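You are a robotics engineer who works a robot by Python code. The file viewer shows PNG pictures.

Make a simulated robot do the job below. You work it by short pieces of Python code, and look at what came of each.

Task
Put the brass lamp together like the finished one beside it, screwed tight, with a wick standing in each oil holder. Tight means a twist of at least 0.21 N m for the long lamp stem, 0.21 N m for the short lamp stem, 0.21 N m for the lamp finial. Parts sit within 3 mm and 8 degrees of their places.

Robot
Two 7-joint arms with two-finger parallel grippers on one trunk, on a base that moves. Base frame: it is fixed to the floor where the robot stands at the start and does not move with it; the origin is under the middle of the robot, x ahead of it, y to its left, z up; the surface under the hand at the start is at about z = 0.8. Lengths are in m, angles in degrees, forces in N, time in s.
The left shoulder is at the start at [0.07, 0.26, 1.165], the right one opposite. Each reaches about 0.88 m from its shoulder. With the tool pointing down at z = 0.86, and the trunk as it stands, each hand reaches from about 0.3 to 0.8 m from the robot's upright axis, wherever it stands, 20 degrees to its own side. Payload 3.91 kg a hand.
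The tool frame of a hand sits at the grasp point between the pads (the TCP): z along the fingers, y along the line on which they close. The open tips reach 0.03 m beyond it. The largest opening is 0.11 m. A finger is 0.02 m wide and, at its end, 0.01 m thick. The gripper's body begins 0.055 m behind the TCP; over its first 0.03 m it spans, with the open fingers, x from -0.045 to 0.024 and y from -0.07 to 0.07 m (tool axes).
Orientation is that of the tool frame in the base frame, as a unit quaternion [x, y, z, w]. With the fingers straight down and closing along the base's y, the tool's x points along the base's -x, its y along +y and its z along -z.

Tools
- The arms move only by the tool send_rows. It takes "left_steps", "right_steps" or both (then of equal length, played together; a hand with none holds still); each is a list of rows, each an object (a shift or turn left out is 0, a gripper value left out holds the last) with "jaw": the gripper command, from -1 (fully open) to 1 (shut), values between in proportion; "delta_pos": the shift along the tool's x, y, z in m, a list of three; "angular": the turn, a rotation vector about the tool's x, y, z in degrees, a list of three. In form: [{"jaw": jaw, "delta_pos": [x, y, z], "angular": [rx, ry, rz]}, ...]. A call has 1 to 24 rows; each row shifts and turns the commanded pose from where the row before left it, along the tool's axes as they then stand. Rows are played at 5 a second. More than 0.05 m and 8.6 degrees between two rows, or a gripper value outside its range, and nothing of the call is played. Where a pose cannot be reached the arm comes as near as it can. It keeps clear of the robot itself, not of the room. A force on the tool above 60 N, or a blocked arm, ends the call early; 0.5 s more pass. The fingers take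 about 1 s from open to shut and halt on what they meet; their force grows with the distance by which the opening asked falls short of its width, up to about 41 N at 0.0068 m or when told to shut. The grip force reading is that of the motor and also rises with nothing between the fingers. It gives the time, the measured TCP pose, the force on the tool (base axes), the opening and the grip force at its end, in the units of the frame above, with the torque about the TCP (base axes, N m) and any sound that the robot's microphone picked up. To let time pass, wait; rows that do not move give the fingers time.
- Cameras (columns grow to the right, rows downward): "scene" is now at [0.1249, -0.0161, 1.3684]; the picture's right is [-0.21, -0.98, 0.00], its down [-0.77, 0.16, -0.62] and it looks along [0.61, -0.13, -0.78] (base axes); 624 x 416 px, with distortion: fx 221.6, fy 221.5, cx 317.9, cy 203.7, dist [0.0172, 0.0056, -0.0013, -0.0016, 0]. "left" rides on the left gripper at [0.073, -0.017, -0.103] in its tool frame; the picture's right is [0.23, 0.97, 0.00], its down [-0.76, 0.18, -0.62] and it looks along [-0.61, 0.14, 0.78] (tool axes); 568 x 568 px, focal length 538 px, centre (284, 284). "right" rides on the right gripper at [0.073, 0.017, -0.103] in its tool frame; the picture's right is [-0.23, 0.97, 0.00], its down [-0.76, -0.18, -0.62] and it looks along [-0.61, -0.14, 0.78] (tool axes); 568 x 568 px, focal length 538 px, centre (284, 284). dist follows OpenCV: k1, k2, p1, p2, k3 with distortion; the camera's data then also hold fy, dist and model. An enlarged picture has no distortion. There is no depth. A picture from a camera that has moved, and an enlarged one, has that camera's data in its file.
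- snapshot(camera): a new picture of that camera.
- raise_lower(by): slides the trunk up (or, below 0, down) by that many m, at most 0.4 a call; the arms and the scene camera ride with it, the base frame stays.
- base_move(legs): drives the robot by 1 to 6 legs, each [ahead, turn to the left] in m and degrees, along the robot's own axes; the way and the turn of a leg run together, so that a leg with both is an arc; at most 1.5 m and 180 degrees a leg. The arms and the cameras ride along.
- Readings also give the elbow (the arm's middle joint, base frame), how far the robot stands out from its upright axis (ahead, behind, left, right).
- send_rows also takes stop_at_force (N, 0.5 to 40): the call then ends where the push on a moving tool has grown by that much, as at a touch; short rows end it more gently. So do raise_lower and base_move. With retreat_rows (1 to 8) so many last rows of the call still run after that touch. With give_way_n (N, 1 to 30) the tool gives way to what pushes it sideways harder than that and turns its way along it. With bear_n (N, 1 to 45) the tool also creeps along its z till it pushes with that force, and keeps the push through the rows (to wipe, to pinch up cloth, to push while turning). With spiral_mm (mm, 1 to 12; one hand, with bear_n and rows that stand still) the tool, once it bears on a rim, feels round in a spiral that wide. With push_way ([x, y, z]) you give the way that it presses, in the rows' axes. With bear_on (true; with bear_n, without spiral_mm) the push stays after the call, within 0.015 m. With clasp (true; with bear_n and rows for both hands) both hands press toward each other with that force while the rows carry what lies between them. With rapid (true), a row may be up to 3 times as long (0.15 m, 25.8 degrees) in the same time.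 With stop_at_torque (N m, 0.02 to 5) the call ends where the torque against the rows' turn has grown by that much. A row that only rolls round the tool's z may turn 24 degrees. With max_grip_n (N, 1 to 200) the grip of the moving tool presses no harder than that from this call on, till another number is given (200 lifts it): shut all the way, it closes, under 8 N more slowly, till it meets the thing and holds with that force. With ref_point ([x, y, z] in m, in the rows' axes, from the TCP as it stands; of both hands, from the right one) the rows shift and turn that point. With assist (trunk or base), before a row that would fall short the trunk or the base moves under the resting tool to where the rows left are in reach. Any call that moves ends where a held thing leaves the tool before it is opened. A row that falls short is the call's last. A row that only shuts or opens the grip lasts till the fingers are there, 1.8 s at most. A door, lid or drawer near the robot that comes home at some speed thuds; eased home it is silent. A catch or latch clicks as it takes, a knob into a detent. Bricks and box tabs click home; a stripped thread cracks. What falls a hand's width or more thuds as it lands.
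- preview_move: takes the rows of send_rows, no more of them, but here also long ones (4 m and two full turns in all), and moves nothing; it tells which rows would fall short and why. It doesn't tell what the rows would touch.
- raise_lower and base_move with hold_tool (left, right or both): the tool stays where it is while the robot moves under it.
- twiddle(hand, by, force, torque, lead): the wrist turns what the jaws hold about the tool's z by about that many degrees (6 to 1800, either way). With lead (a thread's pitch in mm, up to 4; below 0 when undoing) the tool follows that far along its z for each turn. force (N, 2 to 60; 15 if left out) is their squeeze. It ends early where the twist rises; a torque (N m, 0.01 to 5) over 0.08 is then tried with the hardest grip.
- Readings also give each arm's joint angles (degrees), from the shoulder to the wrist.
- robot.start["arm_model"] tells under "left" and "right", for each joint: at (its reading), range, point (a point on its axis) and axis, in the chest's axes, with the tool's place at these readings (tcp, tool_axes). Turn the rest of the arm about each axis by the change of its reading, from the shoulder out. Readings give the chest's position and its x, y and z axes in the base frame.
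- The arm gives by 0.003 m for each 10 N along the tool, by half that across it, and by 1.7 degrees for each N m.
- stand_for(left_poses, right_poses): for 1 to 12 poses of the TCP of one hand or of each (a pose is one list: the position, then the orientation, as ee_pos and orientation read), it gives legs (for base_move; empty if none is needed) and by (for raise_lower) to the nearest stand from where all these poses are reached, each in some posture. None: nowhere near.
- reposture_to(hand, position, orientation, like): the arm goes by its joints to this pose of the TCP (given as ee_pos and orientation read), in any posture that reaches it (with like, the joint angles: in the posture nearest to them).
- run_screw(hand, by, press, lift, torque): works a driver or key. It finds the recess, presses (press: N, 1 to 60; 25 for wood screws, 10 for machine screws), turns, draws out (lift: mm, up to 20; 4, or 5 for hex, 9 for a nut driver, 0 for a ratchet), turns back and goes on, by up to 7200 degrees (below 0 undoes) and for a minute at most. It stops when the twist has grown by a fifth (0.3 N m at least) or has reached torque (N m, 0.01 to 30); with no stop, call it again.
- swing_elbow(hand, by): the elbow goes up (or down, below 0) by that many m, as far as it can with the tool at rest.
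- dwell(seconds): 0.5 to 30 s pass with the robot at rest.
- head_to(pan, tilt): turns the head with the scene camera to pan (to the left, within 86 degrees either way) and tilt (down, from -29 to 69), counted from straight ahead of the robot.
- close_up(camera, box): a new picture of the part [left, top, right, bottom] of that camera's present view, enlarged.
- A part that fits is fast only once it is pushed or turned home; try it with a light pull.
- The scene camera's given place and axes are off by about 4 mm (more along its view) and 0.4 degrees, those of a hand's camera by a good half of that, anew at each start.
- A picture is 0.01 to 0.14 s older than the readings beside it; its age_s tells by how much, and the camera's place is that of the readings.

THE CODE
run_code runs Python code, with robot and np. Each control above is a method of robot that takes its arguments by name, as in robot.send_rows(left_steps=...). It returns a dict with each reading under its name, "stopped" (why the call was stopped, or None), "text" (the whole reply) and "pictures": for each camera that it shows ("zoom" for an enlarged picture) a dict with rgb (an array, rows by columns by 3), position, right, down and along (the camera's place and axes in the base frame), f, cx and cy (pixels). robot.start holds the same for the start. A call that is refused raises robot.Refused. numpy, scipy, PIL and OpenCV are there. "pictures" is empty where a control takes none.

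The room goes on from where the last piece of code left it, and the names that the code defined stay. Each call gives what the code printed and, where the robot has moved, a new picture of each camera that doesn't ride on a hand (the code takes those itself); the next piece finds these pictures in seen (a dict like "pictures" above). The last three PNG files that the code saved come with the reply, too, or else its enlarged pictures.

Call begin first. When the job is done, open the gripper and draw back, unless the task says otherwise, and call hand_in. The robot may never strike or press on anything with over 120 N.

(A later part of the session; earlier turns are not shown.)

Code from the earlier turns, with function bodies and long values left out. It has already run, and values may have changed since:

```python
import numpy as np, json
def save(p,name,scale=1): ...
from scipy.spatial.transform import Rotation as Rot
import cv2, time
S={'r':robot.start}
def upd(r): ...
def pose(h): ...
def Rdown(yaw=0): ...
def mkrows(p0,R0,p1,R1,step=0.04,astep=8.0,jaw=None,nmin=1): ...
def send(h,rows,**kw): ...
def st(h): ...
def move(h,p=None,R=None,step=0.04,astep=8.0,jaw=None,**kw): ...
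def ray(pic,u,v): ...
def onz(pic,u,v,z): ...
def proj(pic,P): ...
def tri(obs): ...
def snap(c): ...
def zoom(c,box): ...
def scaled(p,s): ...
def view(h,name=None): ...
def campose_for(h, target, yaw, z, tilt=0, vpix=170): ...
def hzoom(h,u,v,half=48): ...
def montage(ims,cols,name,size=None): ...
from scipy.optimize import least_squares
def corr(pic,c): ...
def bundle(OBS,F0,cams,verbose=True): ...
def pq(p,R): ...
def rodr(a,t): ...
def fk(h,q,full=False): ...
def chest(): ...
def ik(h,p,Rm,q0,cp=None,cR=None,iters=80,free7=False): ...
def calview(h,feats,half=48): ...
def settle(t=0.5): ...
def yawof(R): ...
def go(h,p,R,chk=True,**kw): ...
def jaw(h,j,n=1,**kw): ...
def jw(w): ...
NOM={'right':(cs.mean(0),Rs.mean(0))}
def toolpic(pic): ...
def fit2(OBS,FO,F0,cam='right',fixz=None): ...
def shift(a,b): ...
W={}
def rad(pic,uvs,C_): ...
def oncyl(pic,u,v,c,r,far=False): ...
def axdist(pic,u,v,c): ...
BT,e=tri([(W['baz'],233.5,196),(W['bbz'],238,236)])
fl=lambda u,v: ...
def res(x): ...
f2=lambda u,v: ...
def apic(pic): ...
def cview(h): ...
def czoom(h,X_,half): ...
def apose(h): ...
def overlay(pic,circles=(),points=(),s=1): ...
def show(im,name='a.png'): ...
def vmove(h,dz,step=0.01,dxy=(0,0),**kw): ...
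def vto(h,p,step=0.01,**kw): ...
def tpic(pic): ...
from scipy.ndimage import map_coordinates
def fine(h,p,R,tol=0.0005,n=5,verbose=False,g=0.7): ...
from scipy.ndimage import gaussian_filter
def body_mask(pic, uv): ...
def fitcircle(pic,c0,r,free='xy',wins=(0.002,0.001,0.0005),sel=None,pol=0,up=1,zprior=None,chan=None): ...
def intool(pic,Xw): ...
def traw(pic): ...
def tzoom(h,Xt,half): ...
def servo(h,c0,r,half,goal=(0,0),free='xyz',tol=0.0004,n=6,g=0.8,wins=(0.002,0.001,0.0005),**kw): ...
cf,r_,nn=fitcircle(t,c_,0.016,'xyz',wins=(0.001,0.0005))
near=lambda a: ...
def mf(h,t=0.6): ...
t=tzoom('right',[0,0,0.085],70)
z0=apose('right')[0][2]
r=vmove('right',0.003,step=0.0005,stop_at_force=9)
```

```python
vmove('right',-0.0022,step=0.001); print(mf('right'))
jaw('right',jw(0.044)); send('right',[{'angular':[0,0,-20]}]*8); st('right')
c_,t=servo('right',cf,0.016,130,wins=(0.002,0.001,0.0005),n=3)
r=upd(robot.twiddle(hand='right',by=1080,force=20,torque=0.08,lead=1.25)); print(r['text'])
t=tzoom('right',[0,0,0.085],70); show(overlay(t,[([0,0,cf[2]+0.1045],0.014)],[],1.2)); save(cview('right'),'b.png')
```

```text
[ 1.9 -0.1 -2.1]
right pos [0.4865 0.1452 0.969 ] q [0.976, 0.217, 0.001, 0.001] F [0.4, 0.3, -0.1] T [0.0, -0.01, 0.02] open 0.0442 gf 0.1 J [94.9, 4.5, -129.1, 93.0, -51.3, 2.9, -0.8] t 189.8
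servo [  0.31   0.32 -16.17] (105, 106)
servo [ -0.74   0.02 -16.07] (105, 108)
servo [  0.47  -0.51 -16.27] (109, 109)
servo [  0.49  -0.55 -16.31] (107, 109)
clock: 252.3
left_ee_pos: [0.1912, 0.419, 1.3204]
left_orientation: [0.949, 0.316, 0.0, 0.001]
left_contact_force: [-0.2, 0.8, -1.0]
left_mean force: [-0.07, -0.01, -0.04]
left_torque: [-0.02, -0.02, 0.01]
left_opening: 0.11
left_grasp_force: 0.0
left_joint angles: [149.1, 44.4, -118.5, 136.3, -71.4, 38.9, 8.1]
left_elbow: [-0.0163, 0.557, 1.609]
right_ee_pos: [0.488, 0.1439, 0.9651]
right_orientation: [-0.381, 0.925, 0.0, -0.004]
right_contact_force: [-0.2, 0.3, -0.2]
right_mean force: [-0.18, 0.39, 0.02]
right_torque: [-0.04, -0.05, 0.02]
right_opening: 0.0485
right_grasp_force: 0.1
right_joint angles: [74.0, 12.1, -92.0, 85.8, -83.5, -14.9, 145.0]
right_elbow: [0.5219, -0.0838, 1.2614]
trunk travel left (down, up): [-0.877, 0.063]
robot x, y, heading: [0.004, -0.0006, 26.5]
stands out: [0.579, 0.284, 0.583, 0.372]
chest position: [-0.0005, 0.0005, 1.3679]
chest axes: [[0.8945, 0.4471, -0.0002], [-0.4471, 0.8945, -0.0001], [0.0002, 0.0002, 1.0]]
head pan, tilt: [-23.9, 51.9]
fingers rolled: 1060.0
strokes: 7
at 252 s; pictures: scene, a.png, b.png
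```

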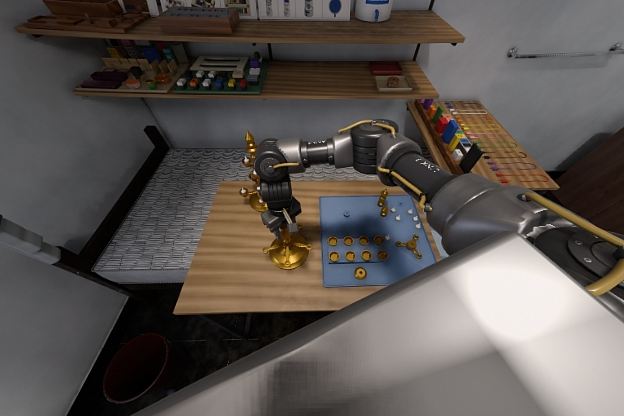

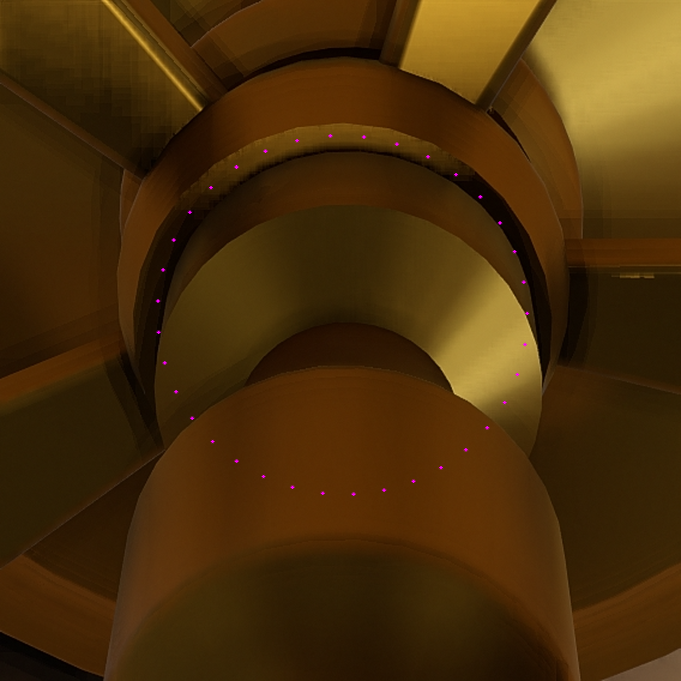

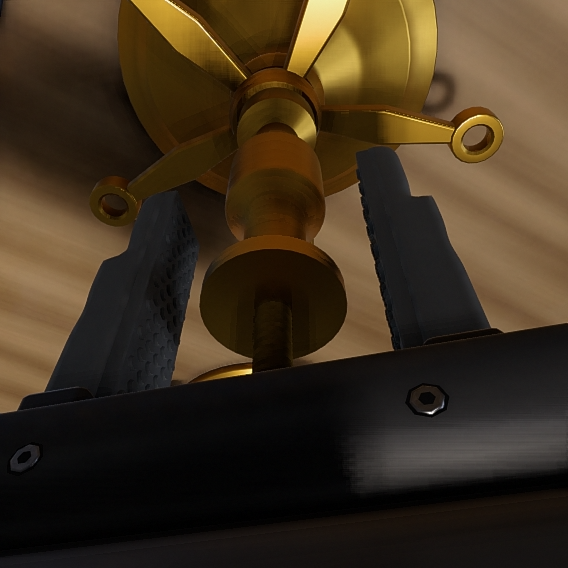

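```python
def eyes(pic,Cxy,zE,rad_,ph,n,verbose=True,r0=0.0097):
    out=[]
    for i in range(n):
        a=np.radians(ph+360/n*i); E=np.array([Cxy[0]+rad_*np.cos(a),Cxy[1]+rad_*np.sin(a),zE]); out.append(E)
    return out
v=cview('right')
for uv in [(477,137),(114,205)]:
    Q=onz(v,*uv,0.8645); d=Q-BT; print(np.round(Q,4),np.hypot(*d[:2]),np.degrees(np.arctan2(d[1],d[0]))%72)
def turn(h,deg,step=15,**kw):
    n=int(np.ceil(abs(deg)/step)); y0=yawof(pose(h)[1]); j0=S['r'][h+'_joint angles'][6]
    r=send(h,[{'angular':[0,0,deg/n]}]*n,**kw); d=(y0-yawof(pose(h)[1])-deg+180)%360-180+deg
    if abs(d-deg)>150 and r['stopped']: d=(y0-yawof(pose(h)[1]))%360
    return r,d
def regrip(h,back,c0,r_,half=130,w=0.046,**kw):
    jaw(h,jw(w)); turn(h,-back,step=22)
    pa,Ra=apose(h); fine(h,pa,Rdown(yawof(Ra)),tol=0.002,n=1)
    c_,t=servo(h,c0,r_,half,wins=(0.002,0.001,0.0005),n=3,tol=0.0006,g=0.6,**kw)
    jaw(h,1,max_grip_n=200); return c_
cf=regrip('right',240,cf,0.016); print(mf('right')); st('right')
r,d=turn('right',240,step=12,bear_n=2,stop_at_torque=0.12); print(d,mf('right')); st('right')
```

```text
[0.454  0.2177 0.8645] 0.07991698920379715 42.79245243432135
[0.5596 0.1056 0.8645] 0.08225923747849025 43.23252030095894
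servo [ -0.64  -0.14 -15.46] (107, 110)
servo [  0.34  -0.13 -15.49] (109, 112)
[-1.   0.   0.5]
right pos [0.4876 0.1451 0.9639] q [0.609, 0.793, -0.002, -0.002] F [-0.4, 0.5, 1.3] T [-0.12, 0.32, 0.03] open 0.031 gf 40.8 J [93.4, 5.6, -126.9, 92.2, -53.3, 2.3, -82.3] t 258.7
STOPPED: stopped in row 9 (right hand): the torque grew by the amount asked; the commanded pose is now the measured one
91.05900822601848 [-0.5  0.   0.5]
right pos [0.4853 0.1448 0.965 ] q [0.992, 0.125, -0.003, -0.001] F [-1.4, 1.1, 0.9] T [-0.47, -0.1, -0.1] open 0.0311 gf 41.1 J [84.5, 10.1, -110.4, 89.6, -68.5, -5.0, 1.7] t 261.6
at 262 s; pictures: scene, 467_zoom.png, 469_zoom.png
```

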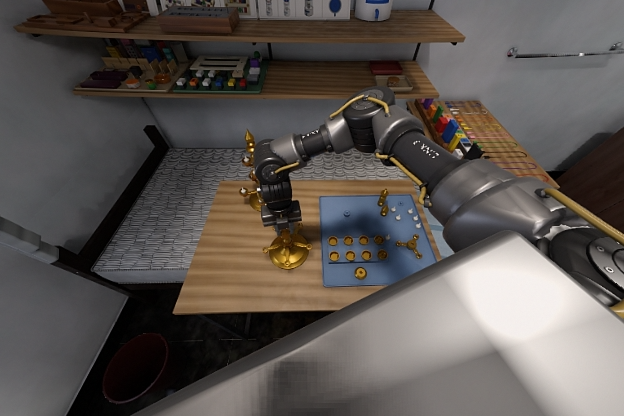

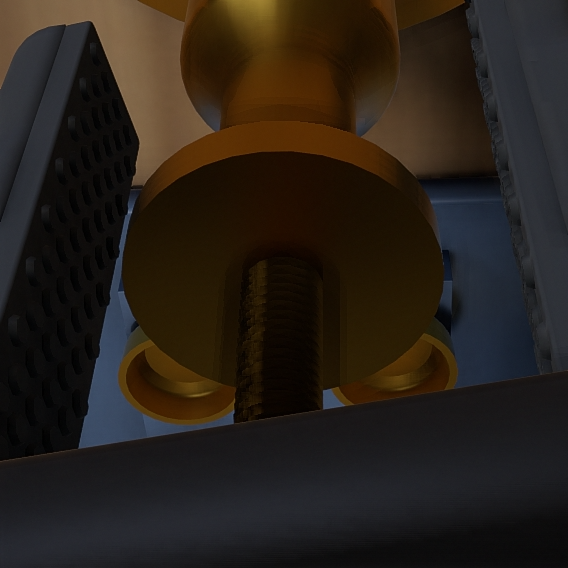

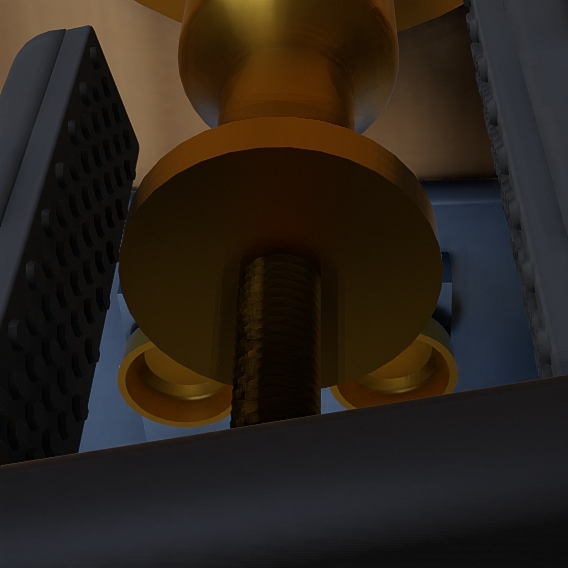

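```python
def tq(h,n=4):
    Ts=[];Fs=[]
    for i in range(n):
        r=settle(0.5); Ts.append(r[h+'_torque']); Fs.append(r[h+'_mean force'])
    return np.mean(Ts,0),np.mean(Fs,0)
T_,F_=tq('right'); print(np.round(T_,3),np.round(F_,1))
jaw('right',jw(0.046)); T_,F_=tq('right'); print('open',np.round(T_,3),np.round(F_,1)); st('right')
cf=regrip('right',60,cf,0.016); T_,F_=tq('right'); print('closed',np.round(T_,3),np.round(F_,1)); st('right')
for i in range(6):
    r,d=turn('right',4,step=2,stop_at_torque=0.2); T_,F_=tq('right',3); print(round(yawof(pose('right')[1]),1),np.round(T_,3),np.round(F_,1))
    if abs(T_[2])>0.2: break
t=tzoom('right',[0,0,0.085],70); show(overlay(t,[],[],1.2))
```

```text
[-0.135 -0.015 -0.16 ] [-0.4 -0.5  0.1]
open [0.002 0.015 0.008] [ 0.  -0.1 -0.1]
right pos [0.4855 0.1447 0.9647] q [0.992, 0.125, -0.003, -0.001] F [0.8, 0.4, 0.2] T [0.02, 0.0, 0.02] open 0.0461 gf 0.0 J [84.5, 10.1, -110.4, 89.6, -68.5, -5.0, 1.5] t 266.4
servo [  0.35   1.14 -15.75] (108, 109)
servo [  0.16   0.17 -15.17] (108, 109)
closed [ 0.01  -0.068 -0.01 ] [ 2.7 -0.   0.8]
right pos [0.4861 0.1459 0.9644] q [0.797, 0.603, -0.001, -0.003] F [2.3, -0.6, 0.5] T [0.04, -0.16, -0.08] open 0.0313 gf 40.9 J [89.6, 8.0, -119.5, 91.3, -60.3, -0.9, -54.5] t 271.2
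STOPPED: stopped in row 2 (right hand): the torque grew by the amount asked; the commanded pose is now the measured one
-106.6 [-0.02 -0.16 -0.17] [ 0.2 -0.6  0.5]
STOPPED: stopped in row 2 (right hand): the torque grew by the amount asked; the commanded pose is now the measured one
-107.6 [-0.03 -0.15 -0.08] [-0.2 -0.5  0.4]
STOPPED: stopped in row 2 (right hand): the torque grew by the amount asked; the commanded pose is now the measured one
-108.4 [-0.013  0.133 -0.1  ] [-0.2 -0.6  0.6]
STOPPED: stopped in row 2 (right hand): the torque grew by the amount asked; the commanded pose is now the measured one
-109.0 [ 0.09   0.1   -0.093] [-0.3 -0.6  0.2]
STOPPED: stopped in row 2 (right hand): the torque grew by the amount asked; the commanded pose is now the measured one
-109.6 [ 0.037  0.063 -0.073] [-0.3 -0.3  0.4]
STOPPED: stopped in row 2 (right hand): the torque grew by the amount asked; the commanded pose is now the measured one
-110.4 [ 0.013 -0.007 -0.157] [-0.3 -0.6  0.4]
at 286 s; pictures: scene, a.png
```

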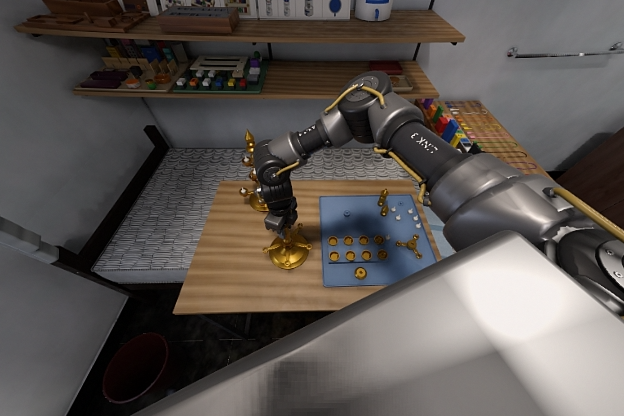

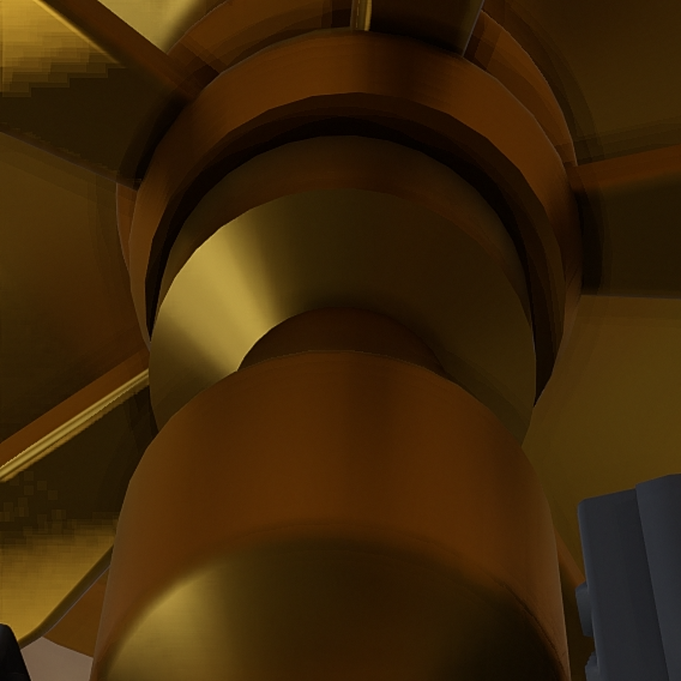

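```python
jaw('right',jw(0.046)); st('right')
def lookpose(h,target,az,dist,el=0,vpix=200):
    # camera looks along azimuth az, el degrees downward, camera under the gripper
    s=1 if h=='right' else -1; c_,Rm=NOM[h]
    d_t=Rm[:,2]+Rm[:,1]*(vpix-284)/538; d_t/=np.linalg.norm(d_t)
    def f(x):
        R=Rdown(x[0])*Rot.from_euler('y',x[1],degrees=True); d=R.apply(d_t)
        return [((np.degrees(np.arctan2(d[1],d[0]))-az+180)%360-180),np.degrees(np.arcsin(-d[2]))-el]
    x=least_squares(f,[az,-50]).x; R=Rdown(x[0])*Rot.from_euler('y',x[1],degrees=True)
    return np.array(target)-dist*R.apply(d_t)-R.apply(c_),R
seedsL=[S['r']['left_joint angles'],[60,40,-60,100,0,0,-100],[30,30,-30,100,30,-40,100],[30,30,30,100,-30,-40,0],[80,80,-90,100,0,-40,120]]
for az in [-100,-80,-60,-40,-20,0]:
    p,R=lookpose('left',[BT[0],BT[1],0.876],az,0.28,6)
    out=[ik('left',p,R.as_matrix(),s,iters=100) for s in seedsL]
    b=max(out,key=lambda r:r[2]-1e4*r[1]); print(az,np.round(p,3),np.round(b[0]),round(b[1],4),round(b[2]),np.round(b[3],2))
```

```text
right pos [0.4862 0.1462 0.9642] q [0.819, 0.574, -0.001, -0.002] F [0.1, 0.8, -0.8] T [0.0, -0.02, -0.01] open 0.0461 gf 0.0 J [89.0, 8.3, -118.4, 90.9, -61.4, -1.4, -51.0] t 286.1
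-100 [0.516 0.293 0.905] [  68.   -4. -139.   19.   -0.   84.   48.] 0.0364 8 [0.27 0.38 1.2 ]
-80 [0.464 0.294 0.905] [  68.   12. -111.   47.  -35.   52.   27.] 0.0 35 [0.23 0.47 1.21]
-60 [0.414 0.277 0.905] [ 55.  31. -91.  81. -31.  17.  39.] 0.0 53 [0.12 0.54 1.17]
-40 [0.373 0.244 0.905] [ 26.  32. -56. 100. -37. -15.  37.] 0.0 44 [0.01 0.5  1.07]
-20 [0.347 0.199 0.905] [  2.  21. -42. 112. -23. -39.  24.] 0.0 32 [-0.07  0.39  1.01]
0 [0.337 0.148 0.905] [  6.  16. -76. 112.  42. -47.   3.] 0.0 32 [-0.04  0.35  1.  ]
at 286 s; pictures: scene
```

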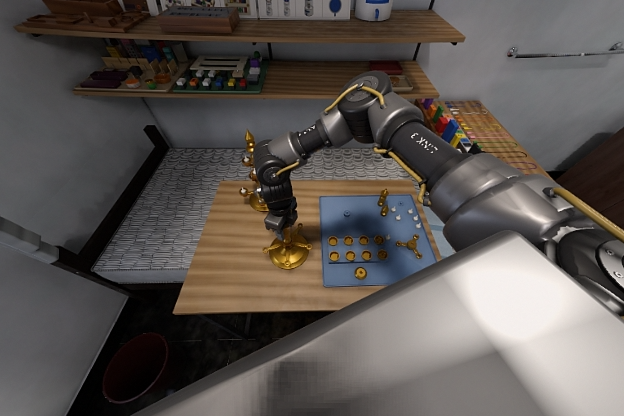

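```python
p,R=lookpose('left',[BT[0],BT[1],0.876],-50,0.31,4); print(p)
go('left',[0.25,0.42,1.15],Rdown(280))
go('left',[p[0]-0.03,p[1]+0.04,1.03],R)
go('left',p,R); settle(); st('left')
LP=(p,R)
v=cview('left'); z=czoom('left',[BT[0],BT[1],0.876],48); W['lj']=z
montage([v['rgb'][::-1,::-1],z['rgb'][::-1,::-1]],2,'a.png')
```

```text
[0.37258716 0.28596517 0.90205377]
go err [-0.0009  0.0018 -0.0018] 0.32
go err [0.0022 0.0005 0.004 ] 0.28
go err [ 0.0007 -0.0014 -0.0022] 0.28
left pos [0.373  0.2848 0.9001] q [0.415, 0.774, -0.226, 0.422] F [0.0, 0.7, -0.2] T [0.02, -0.03, 0.0] open 0.11 gf 0.1 J [63.0, 36.5, -116.9, 93.7, 0.2, 9.2, 53.5] t 292.1
at 292 s; pictures: scene, a.png
```

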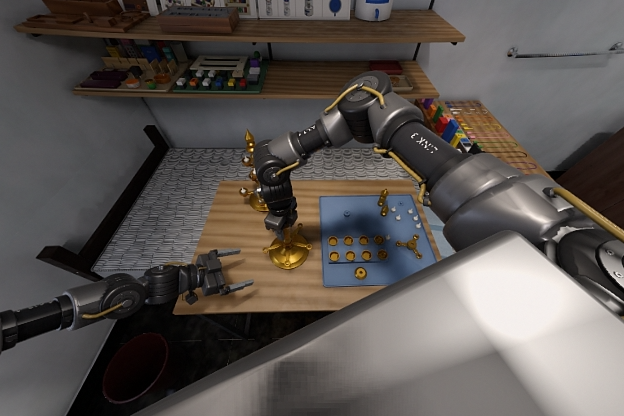

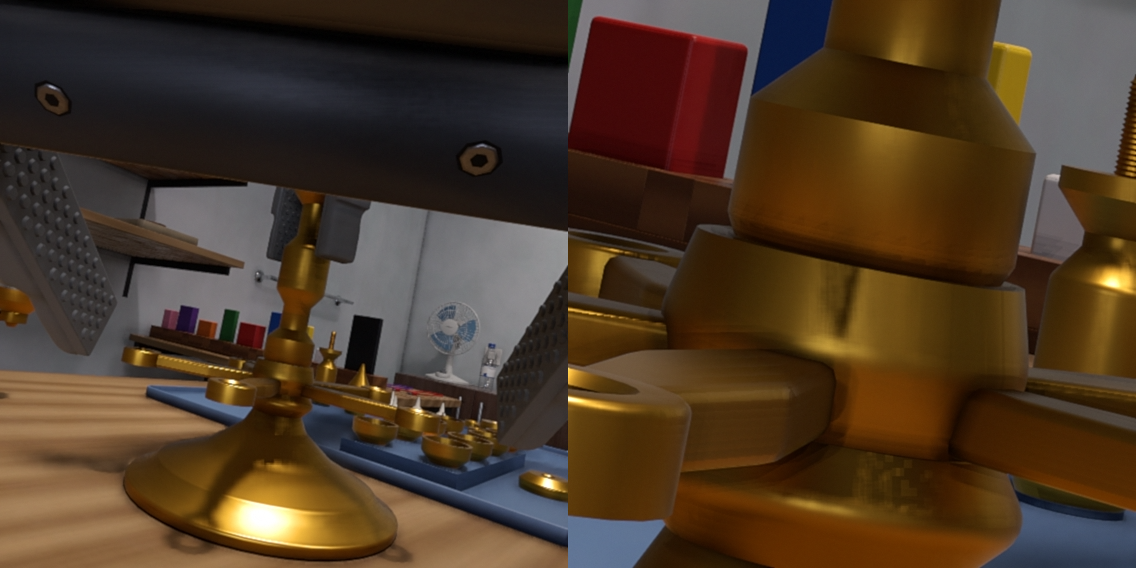

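```python
def imshift(a,b,box):
    l,t,r_,b_=box
    A=cv2.cvtColor(a['rgb'],cv2.COLOR_RGB2GRAY)[t:b_,l:r_].astype(np.float32);B=cv2.cvtColor(b['rgb'],cv2.COLOR_RGB2GRAY).astype(np.float32)
    m=cv2.matchTemplate(B,A,cv2.TM_CCOEFF_NORMED); _,mx,_,loc=cv2.minMaxLoc(m); return loc[0]-l,loc[1]-t,round(mx,2)
cf=regrip('right',10,cf,0.016); T_,F_=tq('right'); print('closed',np.round(T_,3),np.round(F_,1)); st('right')
ref=zoom('left',[250,130,390,270]); save(ref,'a.png'); y0=yawof(pose('right')[1])
for i in range(25):
    send('right',[{'angular':[0,0,1.0]}]); T_,F_=tq('right',3); now=zoom('left',[250,130,390,270])
    print(i+1,round(y0-yawof(pose('right')[1]),1),np.round(T_,3),np.round(F_,1),imshift(ref,now,(280,140,460,250)),S['r'].get('sound'))
    if abs(T_[2])>0.30: break
save(now,'b.png')
```

```text
servo [  0.2   -0.54 -14.81] (111, 111)
closed [-0.033  0.042  0.005] [-0.1 -0.5  0.4]
right pos [0.4862 0.1444 0.9646] q [0.766, 0.643, -0.002, -0.001] F [0.7, -0.9, 0.0] T [-0.01, 0.13, 0.01] open 0.0312 gf 40.8 J [89.8, 7.9, -119.8, 91.2, -60.1, -0.6, -60.5] t 296.2
1 0.6 [ 0.013 -0.187  0.157] [-0.1  2.1  0.4] (-2, 1, 1.0) None
2 1.6 [ 0.017 -0.277  0.13 ] [-0.1 -0.1  0.3] (0, 0, 1.0) None
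3 2.5 [ 0.007 -0.083  0.213] [-0.1 -0.2  0.4] (-1, 1, 0.99) None
4 3.7 [-0.063 -0.04   0.193] [0.2 1.9 2.8] (2, 1, 1.0) None
5 4.6 [-0.04   0.11   0.253] [ 0.  -0.4  0.4] (4, 1, 1.0) None
6 5.5 [ 0.033 -0.173  0.13 ] [ 0.  -0.2  0.2] (5, 1, 1.0) None
7 6.9 [ 0.057 -0.08   0.213] [-0.4 -0.4  0.3] (5, 1, 1.0) None
8 7.7 [-0.013  0.     0.24 ] [-0.2 -0.4  0.3] (5, 1, 0.99) None
9 8.7 [0.007 0.027 0.263] [-0.4 -0.7  0.4] (8, 2, 0.99) None
10 9.4 [ 0.02  -0.047  0.303] [-0.2 -0.7  3. ] (9, 1, 0.99) None
at 316 s; pictures: scene, a.png, b.png
```

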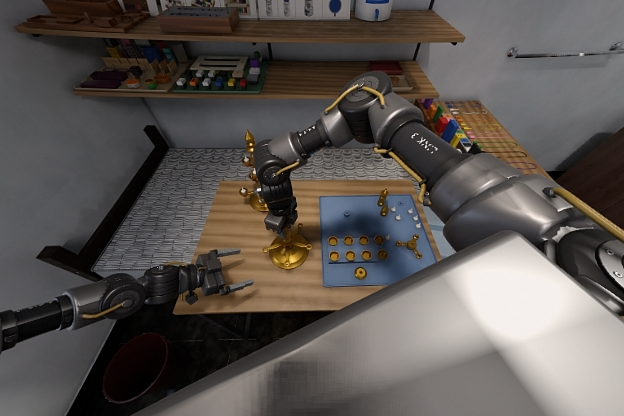

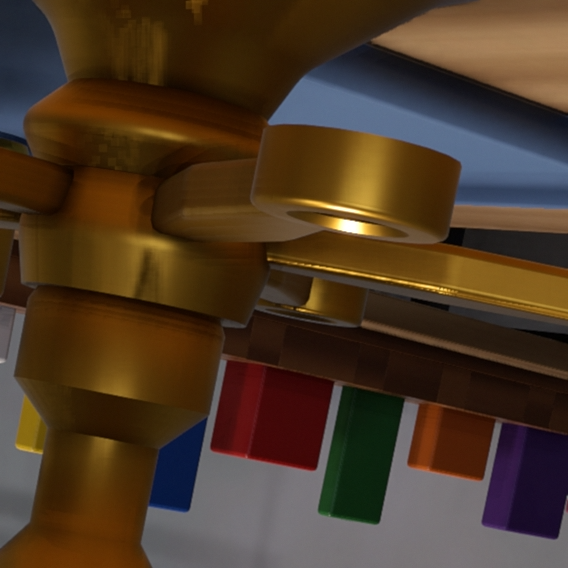

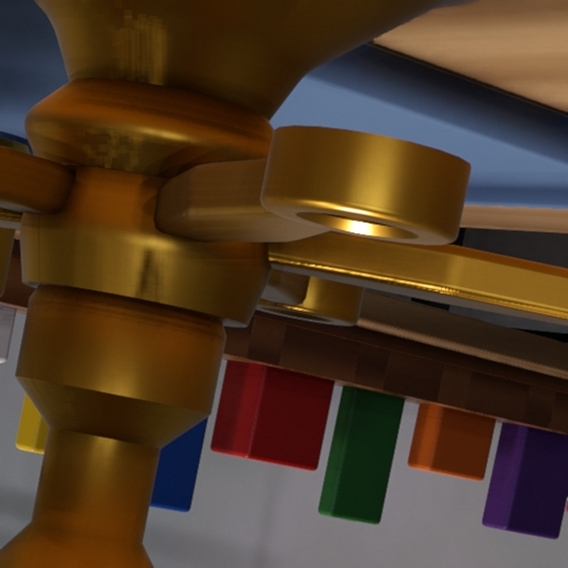

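```python
for i in range(4):
    r=send('right',[{'angular':[0,0,1.0]}]); T_,F_=tq('right',4); now=zoom('left',[250,130,390,270])
    print(i+1,round(y0-yawof(pose('right')[1]),1),np.round(T_,3),np.round(F_,1),imshift(ref,now,(280,140,460,250)),[l for l in r['text'].split('\n') if 'sound' in l or 'hear' in l])
    if abs(T_[2])>0.35: break
jaw('right',jw(0.05)); st('right')
t=tzoom('right',cf,130); c_,r_,nn=fitcircle(t,cf,0.016,'xyz'); pa,Ra=apose('right'); LF2=pa+Ra.apply(c_); print(LF2,nn)
vmove('right',0.09,step=0.02); save(cview('right'),'a.png')
```

```text
1 10.5 [0.028 0.005 0.25 ] [-0.1 -0.3  0.1] (9, 2, 0.99) []
2 11.5 [0.018 0.09  0.28 ] [ 2.6 -0.2  0.8] (8, 4, 0.99) []
3 12.5 [-0.012  0.112  0.322] [ 3.  -0.3  0.6] (9, 4, 0.99) []
4 13.6 [-0.035  0.045  0.238] [ 0.1 -0.6  0.2] (13, 3, 0.99) []
right pos [0.4875 0.1449 0.9654] q [0.839, 0.544, 0.0, -0.002] F [0.7, 0.0, -0.2] T [-0.03, 0.0, 0.0] open 0.0503 gf 0.0 J [88.4, 8.6, -117.2, 90.9, -62.3, -2.0, -47.2] t 326.9
[0.48710942 0.14533811 0.98066322] (108, 110)
at 328 s; pictures: scene, a.png
```

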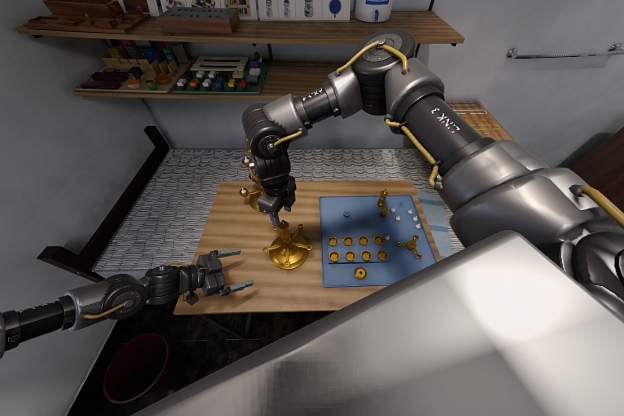

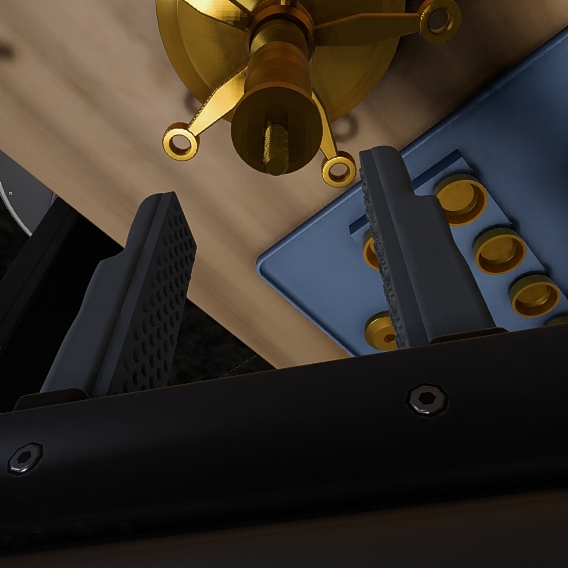

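```python
go('right',[0.49,0.03,1.08],Rdown(200))
p,R=campose_for('right',[0.49,-0.11,0.83],170,1.06,0,vpix=190); print(p); go('right',p,R); settle()
W['ca']=cview('right')
p,R=campose_for('right',[0.47,-0.11,0.83],90,1.04,0,vpix=190); print(p); go('right',p,R); settle(); st('right')
W['cb']=cview('right')
montage([W[k]['rgb'] for k in ['ca','cb']],2,'a.png')
```

```text
[ 0.59016592 -0.15171876  1.06      ]
go err [ 0.0013  0.0022 -0.0019] 0.19
[ 0.44875259 -0.2051445   1.04      ]
go err [-0.0002 -0.003  -0.0002] 0.18
right pos [ 0.4476 -0.2069  1.0388] q [0.707, -0.707, -0.001, -0.001] F [-0.4, 0.3, 0.3] T [-0.01, -0.01, 0.0] open 0.0503 gf 0.0 J [101.6, 66.6, -123.0, 141.7, -72.1, -14.4, 98.0] t 335.5
at 336 s; pictures: scene, a.png
```

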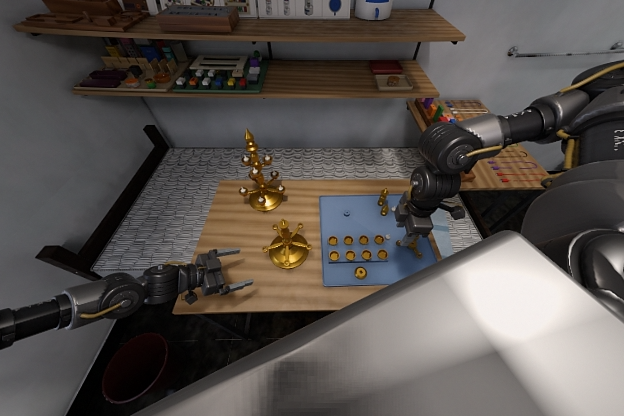

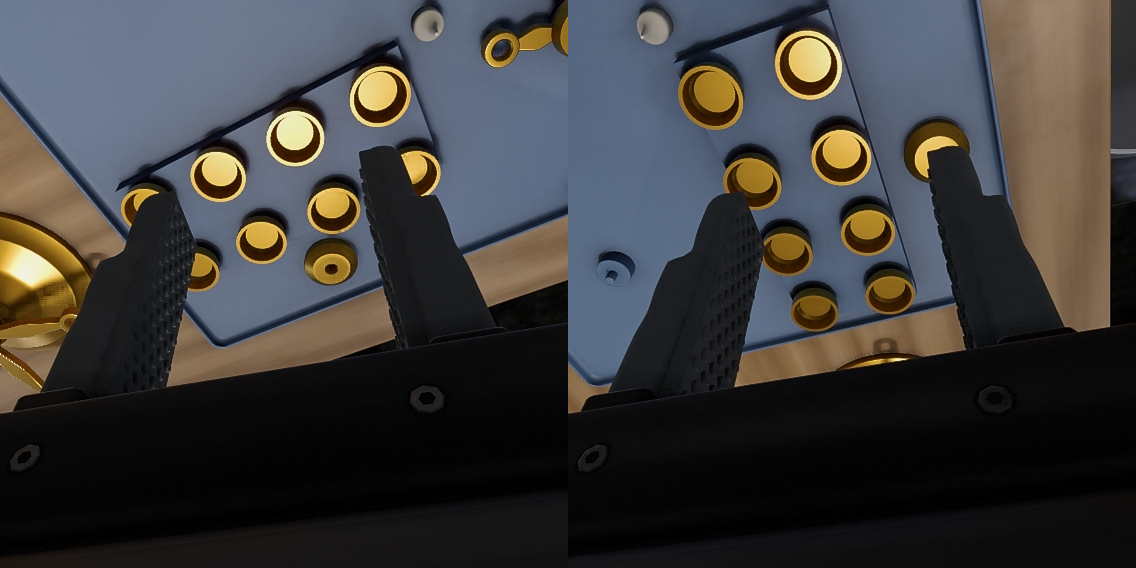

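```python
cb={'A0':(143,98),'A1':(184,183),'A2':(220,252),'A3':(246,311),'B0':(240,66),'B1':(273,157),'B2':(300,230),'B3':(322,293)}
ca={'A0':(380,97),'A1':(296,138),'A2':(218,176),'B1':(333,210),'B2':(262,241)}
zs=[]
for k in ca:
    Q,e=tri([(W['ca'],*ca[k]),(W['cb'],*cb[k])]); print(k,np.round(Q,4),e); zs.append(Q[2])
zc=np.mean(zs); CUP={}
for k in cb:
    Q=onz(W['cb'],*cb[k],zc); c_,r_,nn=fitcircle(W['cb'],Q,0.0195,'xyr',wins=(0.0015,0.001,0.0008)); CUP[k]=c_; print(k,np.round(c_,4),round(r_,4),nn)
z=czoom('right',CUP['B1'],48); W['cz']=z
a=overlay(z,[(CUP['B1'],0.0195)],[CUP['B1']])
b=czoom('left',CUP['B3'],60)
montage([a,b['rgb'][::-1,::-1]],2,'a.png')
```

```text
A0 [ 0.5318 -0.1921  0.8319] [0.0003, 0.0003]
A1 [ 0.5273 -0.1346  0.8314] [0.0003, 0.0003]
A2 [ 0.5218 -0.0751  0.8283] [0.0004, 0.0004]
B1 [ 0.4672 -0.1386  0.8305] [0.0004, 0.0004]
B2 [ 0.4621 -0.081   0.8291] [0.0004, 0.0004]
A0 [ 0.5327 -0.1914  0.8302] 0.0188 (120, 120)
A1 [ 0.5284 -0.1343  0.8302] 0.0181 (63, 102)
A2 [ 0.5216 -0.0778  0.8302] 0.0197 (79, 117)
A3 [ 0.5181 -0.0184  0.8302] 0.0188 (84, 120)
B0 [ 0.4722 -0.1963  0.8302] 0.0189 (120, 120)
B1 [ 0.4675 -0.1379  0.8302] 0.0189 (118, 120)
B2 [ 0.4619 -0.0828  0.8302] 0.0195 (72, 120)
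B3 [ 0.4575 -0.0231  0.8302] 0.0187 (87, 119)
at 336 s; pictures: a.png
```

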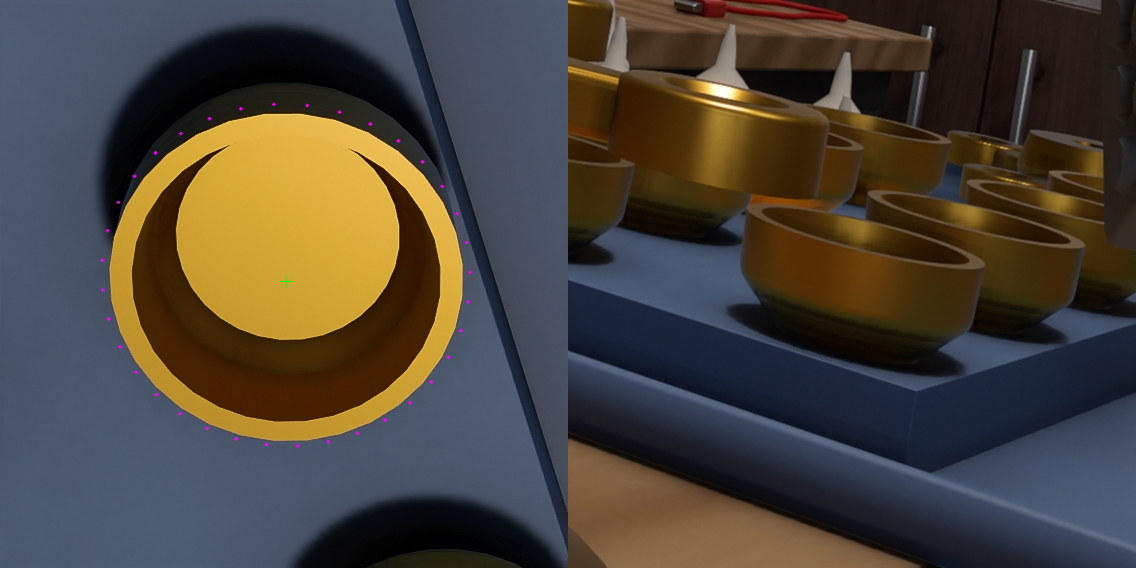

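```python
p,R=lookpose('left',[BT[0],BT[1],0.88],-50,0.43,6); print(p); go('left',p,R); LP2=(p,R); st('left')
RC=0.0187
def hover_cup(k,yaw,zr):
    Q=CUP[k].copy(); Q[2]=zr; R=Rdown(yaw)
    go('right',[Q[0],Q[1],0.93],R); jaw('right',jw(0.047))
    vto('right',[Q[0],Q[1],zr+0.038],step=0.02); fine('right',[Q[0],Q[1],zr+0.038],R,tol=0.001,n=2)
    pa,Ra=apose('right'); return Ra.inv().apply(Q-pa)
c0=hover_cup('B3',140,zc)
t=tzoom('right',c0,110); c_,r_,nn=fitcircle(t,c0,RC,'xyr',wins=(0.0015,0.001,0.0005)); print(c0,c_,r_,nn)
ci,ri,nn=fitcircle(t,c_,r_-0.0022,'xyr',wins=(0.0008,0.0005)); print(ci,ri,nn)
show(overlay(t,[(c_,r_),(ci,ri)],[c_],1.5)); st('right')
```

```text
[0.29649079 0.3765707  0.92493186]
go err [-0.0015 -0.0014 -0.0021] 0.3
left pos [0.295  0.3752 0.9228] q [0.421, 0.78, -0.22, 0.407] F [0.0, 0.9, -0.1] T [0.01, 0.02, 0.01] open 0.11 gf 0.0 J [68.3, 51.9, -122.1, 101.0, -1.7, 16.1, 48.3] t 336.8
[ 0.0005809  -0.00075387  0.0377589 ] [ 0.00084396 -0.00097435  0.0377589 ] 0.019376444603586875 (59, 101)
[ 0.00065357 -0.0009592   0.0377589 ] 0.016754641594924232 (66, 115)
right pos [ 0.4563 -0.0233  0.8681] q [0.94, -0.34, -0.001, 0.001] F [0.6, 0.3, -0.3] T [0.0, -0.01, -0.02] open 0.0471 gf 0.0 J [73.5, 29.9, -119.9, 106.0, -56.3, -23.6, 49.1] t 341.5
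at 341 s; pictures: scene, a.png
```

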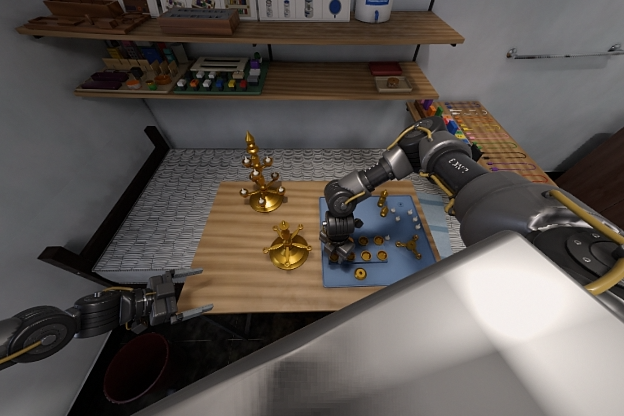

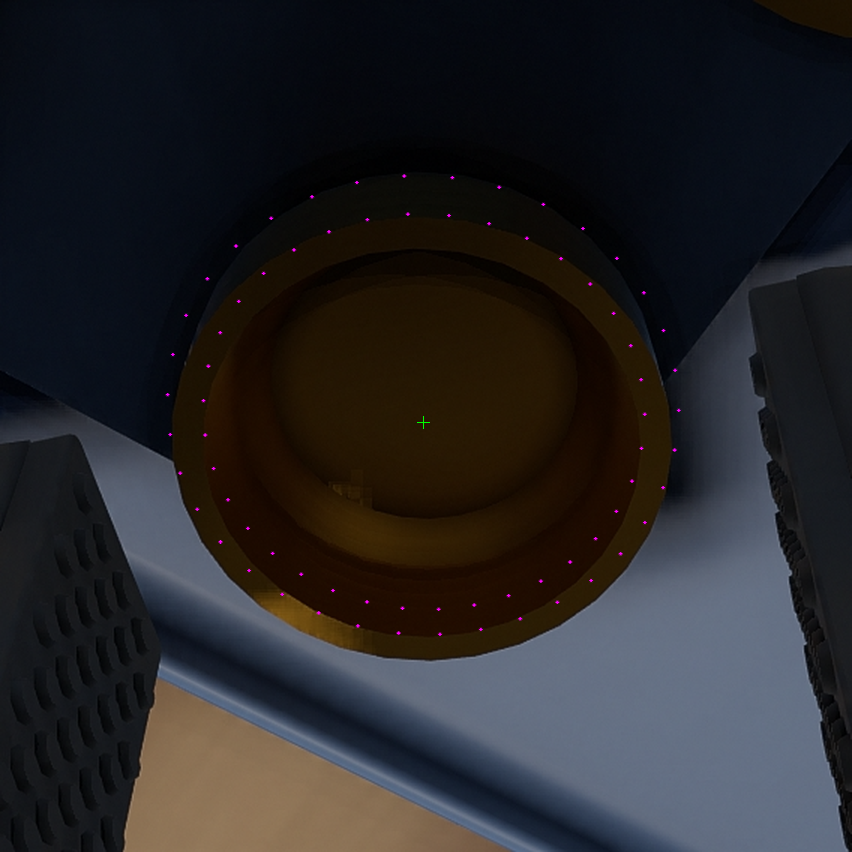

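```python
def gradimg(pic,sig=1.2):
    g=np.log(pic['rgb'].astype(float)+12)
    gx=np.stack([gaussian_filter(g[...,i],sig,order=(0,1)) for i in range(3)],-1); gy=np.stack([gaussian_filter(g[...,i],sig,order=(1,0)) for i in range(3)],-1)
    return gx,gy
from scipy.optimize import minimize
def findrings(pic,c0,rings,span=0.005,step=0.00025,scale=False,sgn=None,sel=None):
    # rings: (dz along the frame's z, r); returns centre (z fixed), scale, score
    a=np.linspace(0,2*np.pi,73)[:-1]
    if sel is not None: a=a[sel(np.degrees(a))]
    dirs=np.stack([np.cos(a),np.sin(a),0*a],1); c0=np.array(c0,float); H,Wd=pic['rgb'].shape[:2]
    dist=abs((c0-pic['position'])@pic['along']); ppm=pic['f']/dist/1000
    base=np.concatenate([dirs*r+[0,0,dz] for dz,r in rings]); dd=np.concatenate([dirs]*len(rings))
    N=proj(pic,c0+base+dd*1e-4)-proj(pic,c0+base); Tn=proj(pic,c0+base+np.cross([0,0,1],dd)*1e-4)-proj(pic,c0+base)
    N=np.stack([-Tn[:,1],Tn[:,0]],1); N/=np.linalg.norm(N,axis=1)[:,None]
    def mk(sig):
        gx,gy=gradimg(pic,sig); cap=0.10/sig
        def sc(C,s=1.0):
            C=np.atleast_2d(C); B=base*[s,s,1]; uv=proj(pic,(C[:,None,:]+B[None]).reshape(-1,3))
            ok=(uv[:,0]>2)&(uv[:,1]>2)&(uv[:,0]<Wd-2)&(uv[:,1]<H-2)&body_mask(pic,uv); NN=np.tile(N,(len(C),1)); co=[uv[:,1]-.5,uv[:,0]-.5]
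            gn=np.sqrt(sum((map_coordinates(gx[...,i],co,order=1)*NN[:,0]+map_coordinates(gy[...,i],co,order=1)*NN[:,1])**2 for i in range(3)))
            return ((gn/(gn+cap))*ok).reshape(len(C),-1).mean(1)
        return sc
    sc=mk(max(1.2,0.2*ppm)); g=np.arange(-span,span+1e-9,step); G=np.array([[x,y,0] for x in g for y in g])+c0
    ss=[1.0] if not scale else [0.96,0.98,1.0,1.02,1.04]
    best=max([(v.max(),G[v.argmax()],s) for s in ss for v in [sc(G,s)]],key=lambda b:b[0])
    sc=mk(1.3); x0=np.r_[best[1][:2]*1000,best[2]*20]
    f=lambda x:-sc(np.r_[x[:2]/1000,c0[2]],x[2]/20 if scale else 1.0)[0]
    r=minimize(f,x0,method='Nelder-Mead',options={'initial_simplex':x0+np.r_[np.zeros((1,3)),0.15*np.eye(3)],'xatol':0.01,'fatol':1e-4})
    return np.r_[r.x[:2]/1000,c0[2]],(r.x[2]/20 if scale else 1.0),round(-r.fun,2)
t0=time.time(); c_,s_,sc=findrings(t,c0,[(0,0.019),(0,0.0167)],scale=True); print(c_,s_,sc,time.time()-t0)
co,ro,nn=fitcircle(t,c_,0.019*s_,'xyr',wins=(0.0005,0.0003)); ci,ri,n2=fitcircle(t,c_,0.0167*s_,'xyr',wins=(0.0005,0.0003)); print(co,ro,nn,ci,ri,n2)
show(overlay(t,[(co,ro),(ci,ri)],[c_],1.2))
pa,Ra=apose('right'); cam=pa+Ra.apply(t['position']); Qw=pa+Ra.apply(co); d=(Qw-cam)
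c2,s2,sc2=findrings(W['cb'],CUP['B3'],[(0,ro),(0,ri)],scale=True); print(Qw,c2,s2,sc2)
print(tri([(cview('right'),*proj(cview('right'),Qw)[0]),(W['cb'],*proj(W['cb'],c2)[0])]))
```

```text
[-0.00185391 -0.00176686  0.0377589 ] 1.003829886723571 0.73 1.4126043319702148
[-0.00183138 -0.00175215  0.0377589 ] 0.019108184128482197 (119, 120) [-0.00188257 -0.00176667  0.0377589 ] 0.016739094309770396 (120, 120)
[ 0.45625996 -0.02079613  0.83022238] [ 0.45789242 -0.0222064   0.83022193] 0.9645817728382905 0.81
(array([ 0.45728636, -0.02211265,  0.8312987 ]), [0.0009, 0.0009])
at 341 s; pictures: a.png
```

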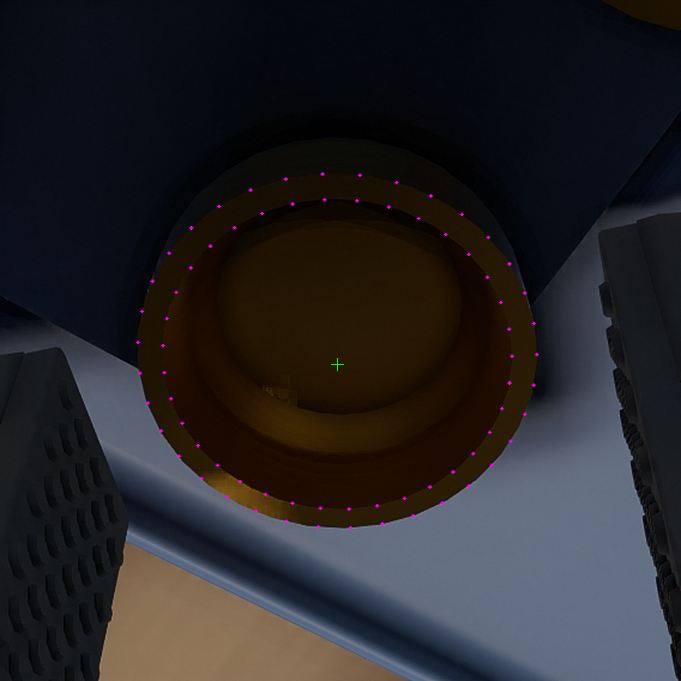

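```python
for k in ['A0','A1','A2','B1','B2']:
    o=[]
    for w in ['ca','cb']:
        c2,s2,sc2=findrings(W[w],CUP[k],[(0,0.0187),(0,0.0164)],scale=True,step=0.0004); o.append((W[w],*proj(W[w],c2)[0])); print('  ',round(s2*18.7,2),sc2,end='')
    print(k,tri(o))
c2,s2,sc2=findrings(W['cz'],CUP['B1'],[(0,0.0187),(0,0.0187*ri/ro)],scale=True); print(c2,s2*18.7,sc2)
```

```text
18.75 0.86   18.71 0.82A0 (array([ 0.5317021 , -0.19196582,  0.83258616]), [0.0002, 0.0002])
   18.92 0.82   18.58 0.73A1 (array([ 0.52639944, -0.13379487,  0.83010942]), [0.0003, 0.0003])
   18.35 0.83   18.58 0.79A2 (array([ 0.52249503, -0.07593689,  0.83080818]), [0.0001, 0.0001])
   18.37 0.84   18.77 0.82B1 (array([ 0.46738063, -0.13847343,  0.83134317]), [0.0002, 0.0002])
   18.38 0.84   18.54 0.83B2 (array([ 0.46238991, -0.08068938,  0.83062833]), [0.0001, 0.0001])
[ 0.46747354 -0.13766914  0.83022193] 18.675780990913132 0.83
at 341 s; pictures: none, as the robot has not moved
```

```python
send('right',[{'delta_pos':[-0.0005,-0.0013,0]}]); vmove('right',-0.013,step=0.004,stop_at_force=4); st('right')
jaw('right',1,max_grip_n=15); print(mf('right')); st('right'); pg=apose('right')[0]; print(pg)
c0=np.array([0,0,pg[2]-0.834]); t=tzoom('right',c0,115)
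c_,s_,sc=findrings(t,c0,[(0,0.0185),(0,0.0185*0.876)],scale=True); print(c_,s_*18.5,sc)
show(overlay(t,[(c_,0.0185*s_),(c_,0.0185*s_*0.876)],[c_],1.2))
```

```text
right pos [ 0.4576 -0.0218  0.8563] q [0.94, -0.34, -0.001, 0.001] F [-0.1, 0.3, 0.4] T [0.02, -0.02, -0.01] open 0.0471 gf 0.0 J [72.2, 29.4, -120.0, 103.6, -55.1, -23.6, 47.4] t 343.1
[-0.2 -0.5  0.7]
right pos [ 0.4573 -0.0216  0.8559] q [0.939, -0.344, -0.001, 0.001] F [-0.4, -0.8, 0.0] T [0.01, 0.03, 0.0] open 0.0365 gf 12.1 J [72.1, 29.3, -119.8, 103.5, -55.2, -23.6, 47.8] t 345.3
[ 0.45804269 -0.02147029  0.85548194]
[ 0.00067848 -0.00010592  0.02148194] 18.52699727200387 0.72
at 345 s; pictures: scene, a.png
```

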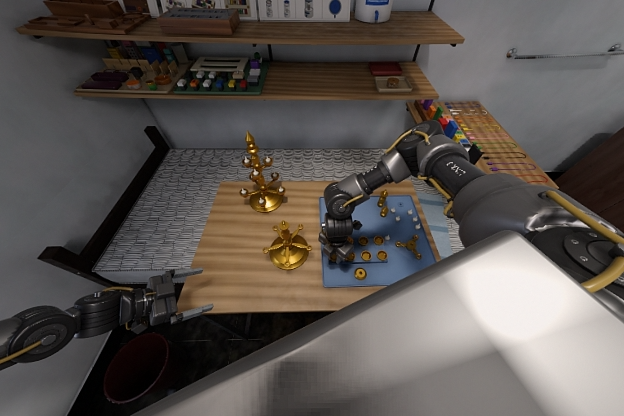

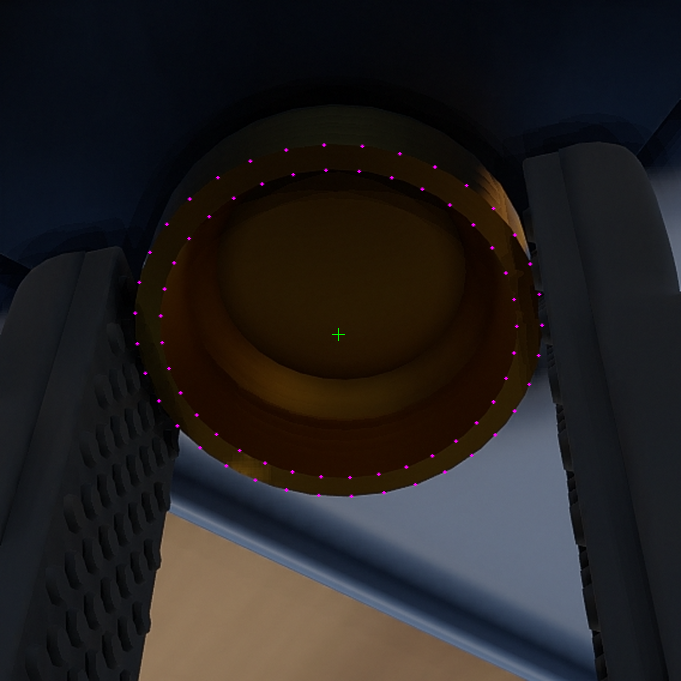

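```python
RC=0.0185; RI=0.0162; ZC=0.834
jaw('right',1,max_grip_n=25)
vmove('right',0.02,step=0.004,stop_at_force=8); print(mf('right')); vmove('right',0.08,step=0.025); st('right')
t=tzoom('right',c_,115); cin,s_,sc=findrings(t,c_,[(0,RC),(0,RI)],scale=True,span=0.002); print(cin,s_,sc)
go('right',[0.37,0.02,0.99],Rdown(140)); settle()
pa,Ra=apose('right'); Qr=pa+Ra.apply(cin); z=czoom('left',Qr-[0,0,0.01],48); W['peg']=z
show(overlay(z,[(Qr,RC)],[],1.5)[::-1,::-1])
```

```text
[ 0.2 -0.  -0.8]
right pos [ 0.4572 -0.0219  0.9548] q [0.939, -0.344, -0.001, 0.001] F [-0.4, 1.1, -0.4] T [-0.03, -0.01, -0.03] open 0.0364 gf 23.8 J [82.9, 32.2, -115.5, 118.3, -66.5, -18.7, 60.4] t 349.1
[ 6.44988994e-04 -9.67613326e-05  2.14819450e-02] 1.003190536226402 0.73
at 351 s; pictures: scene, a.png
```

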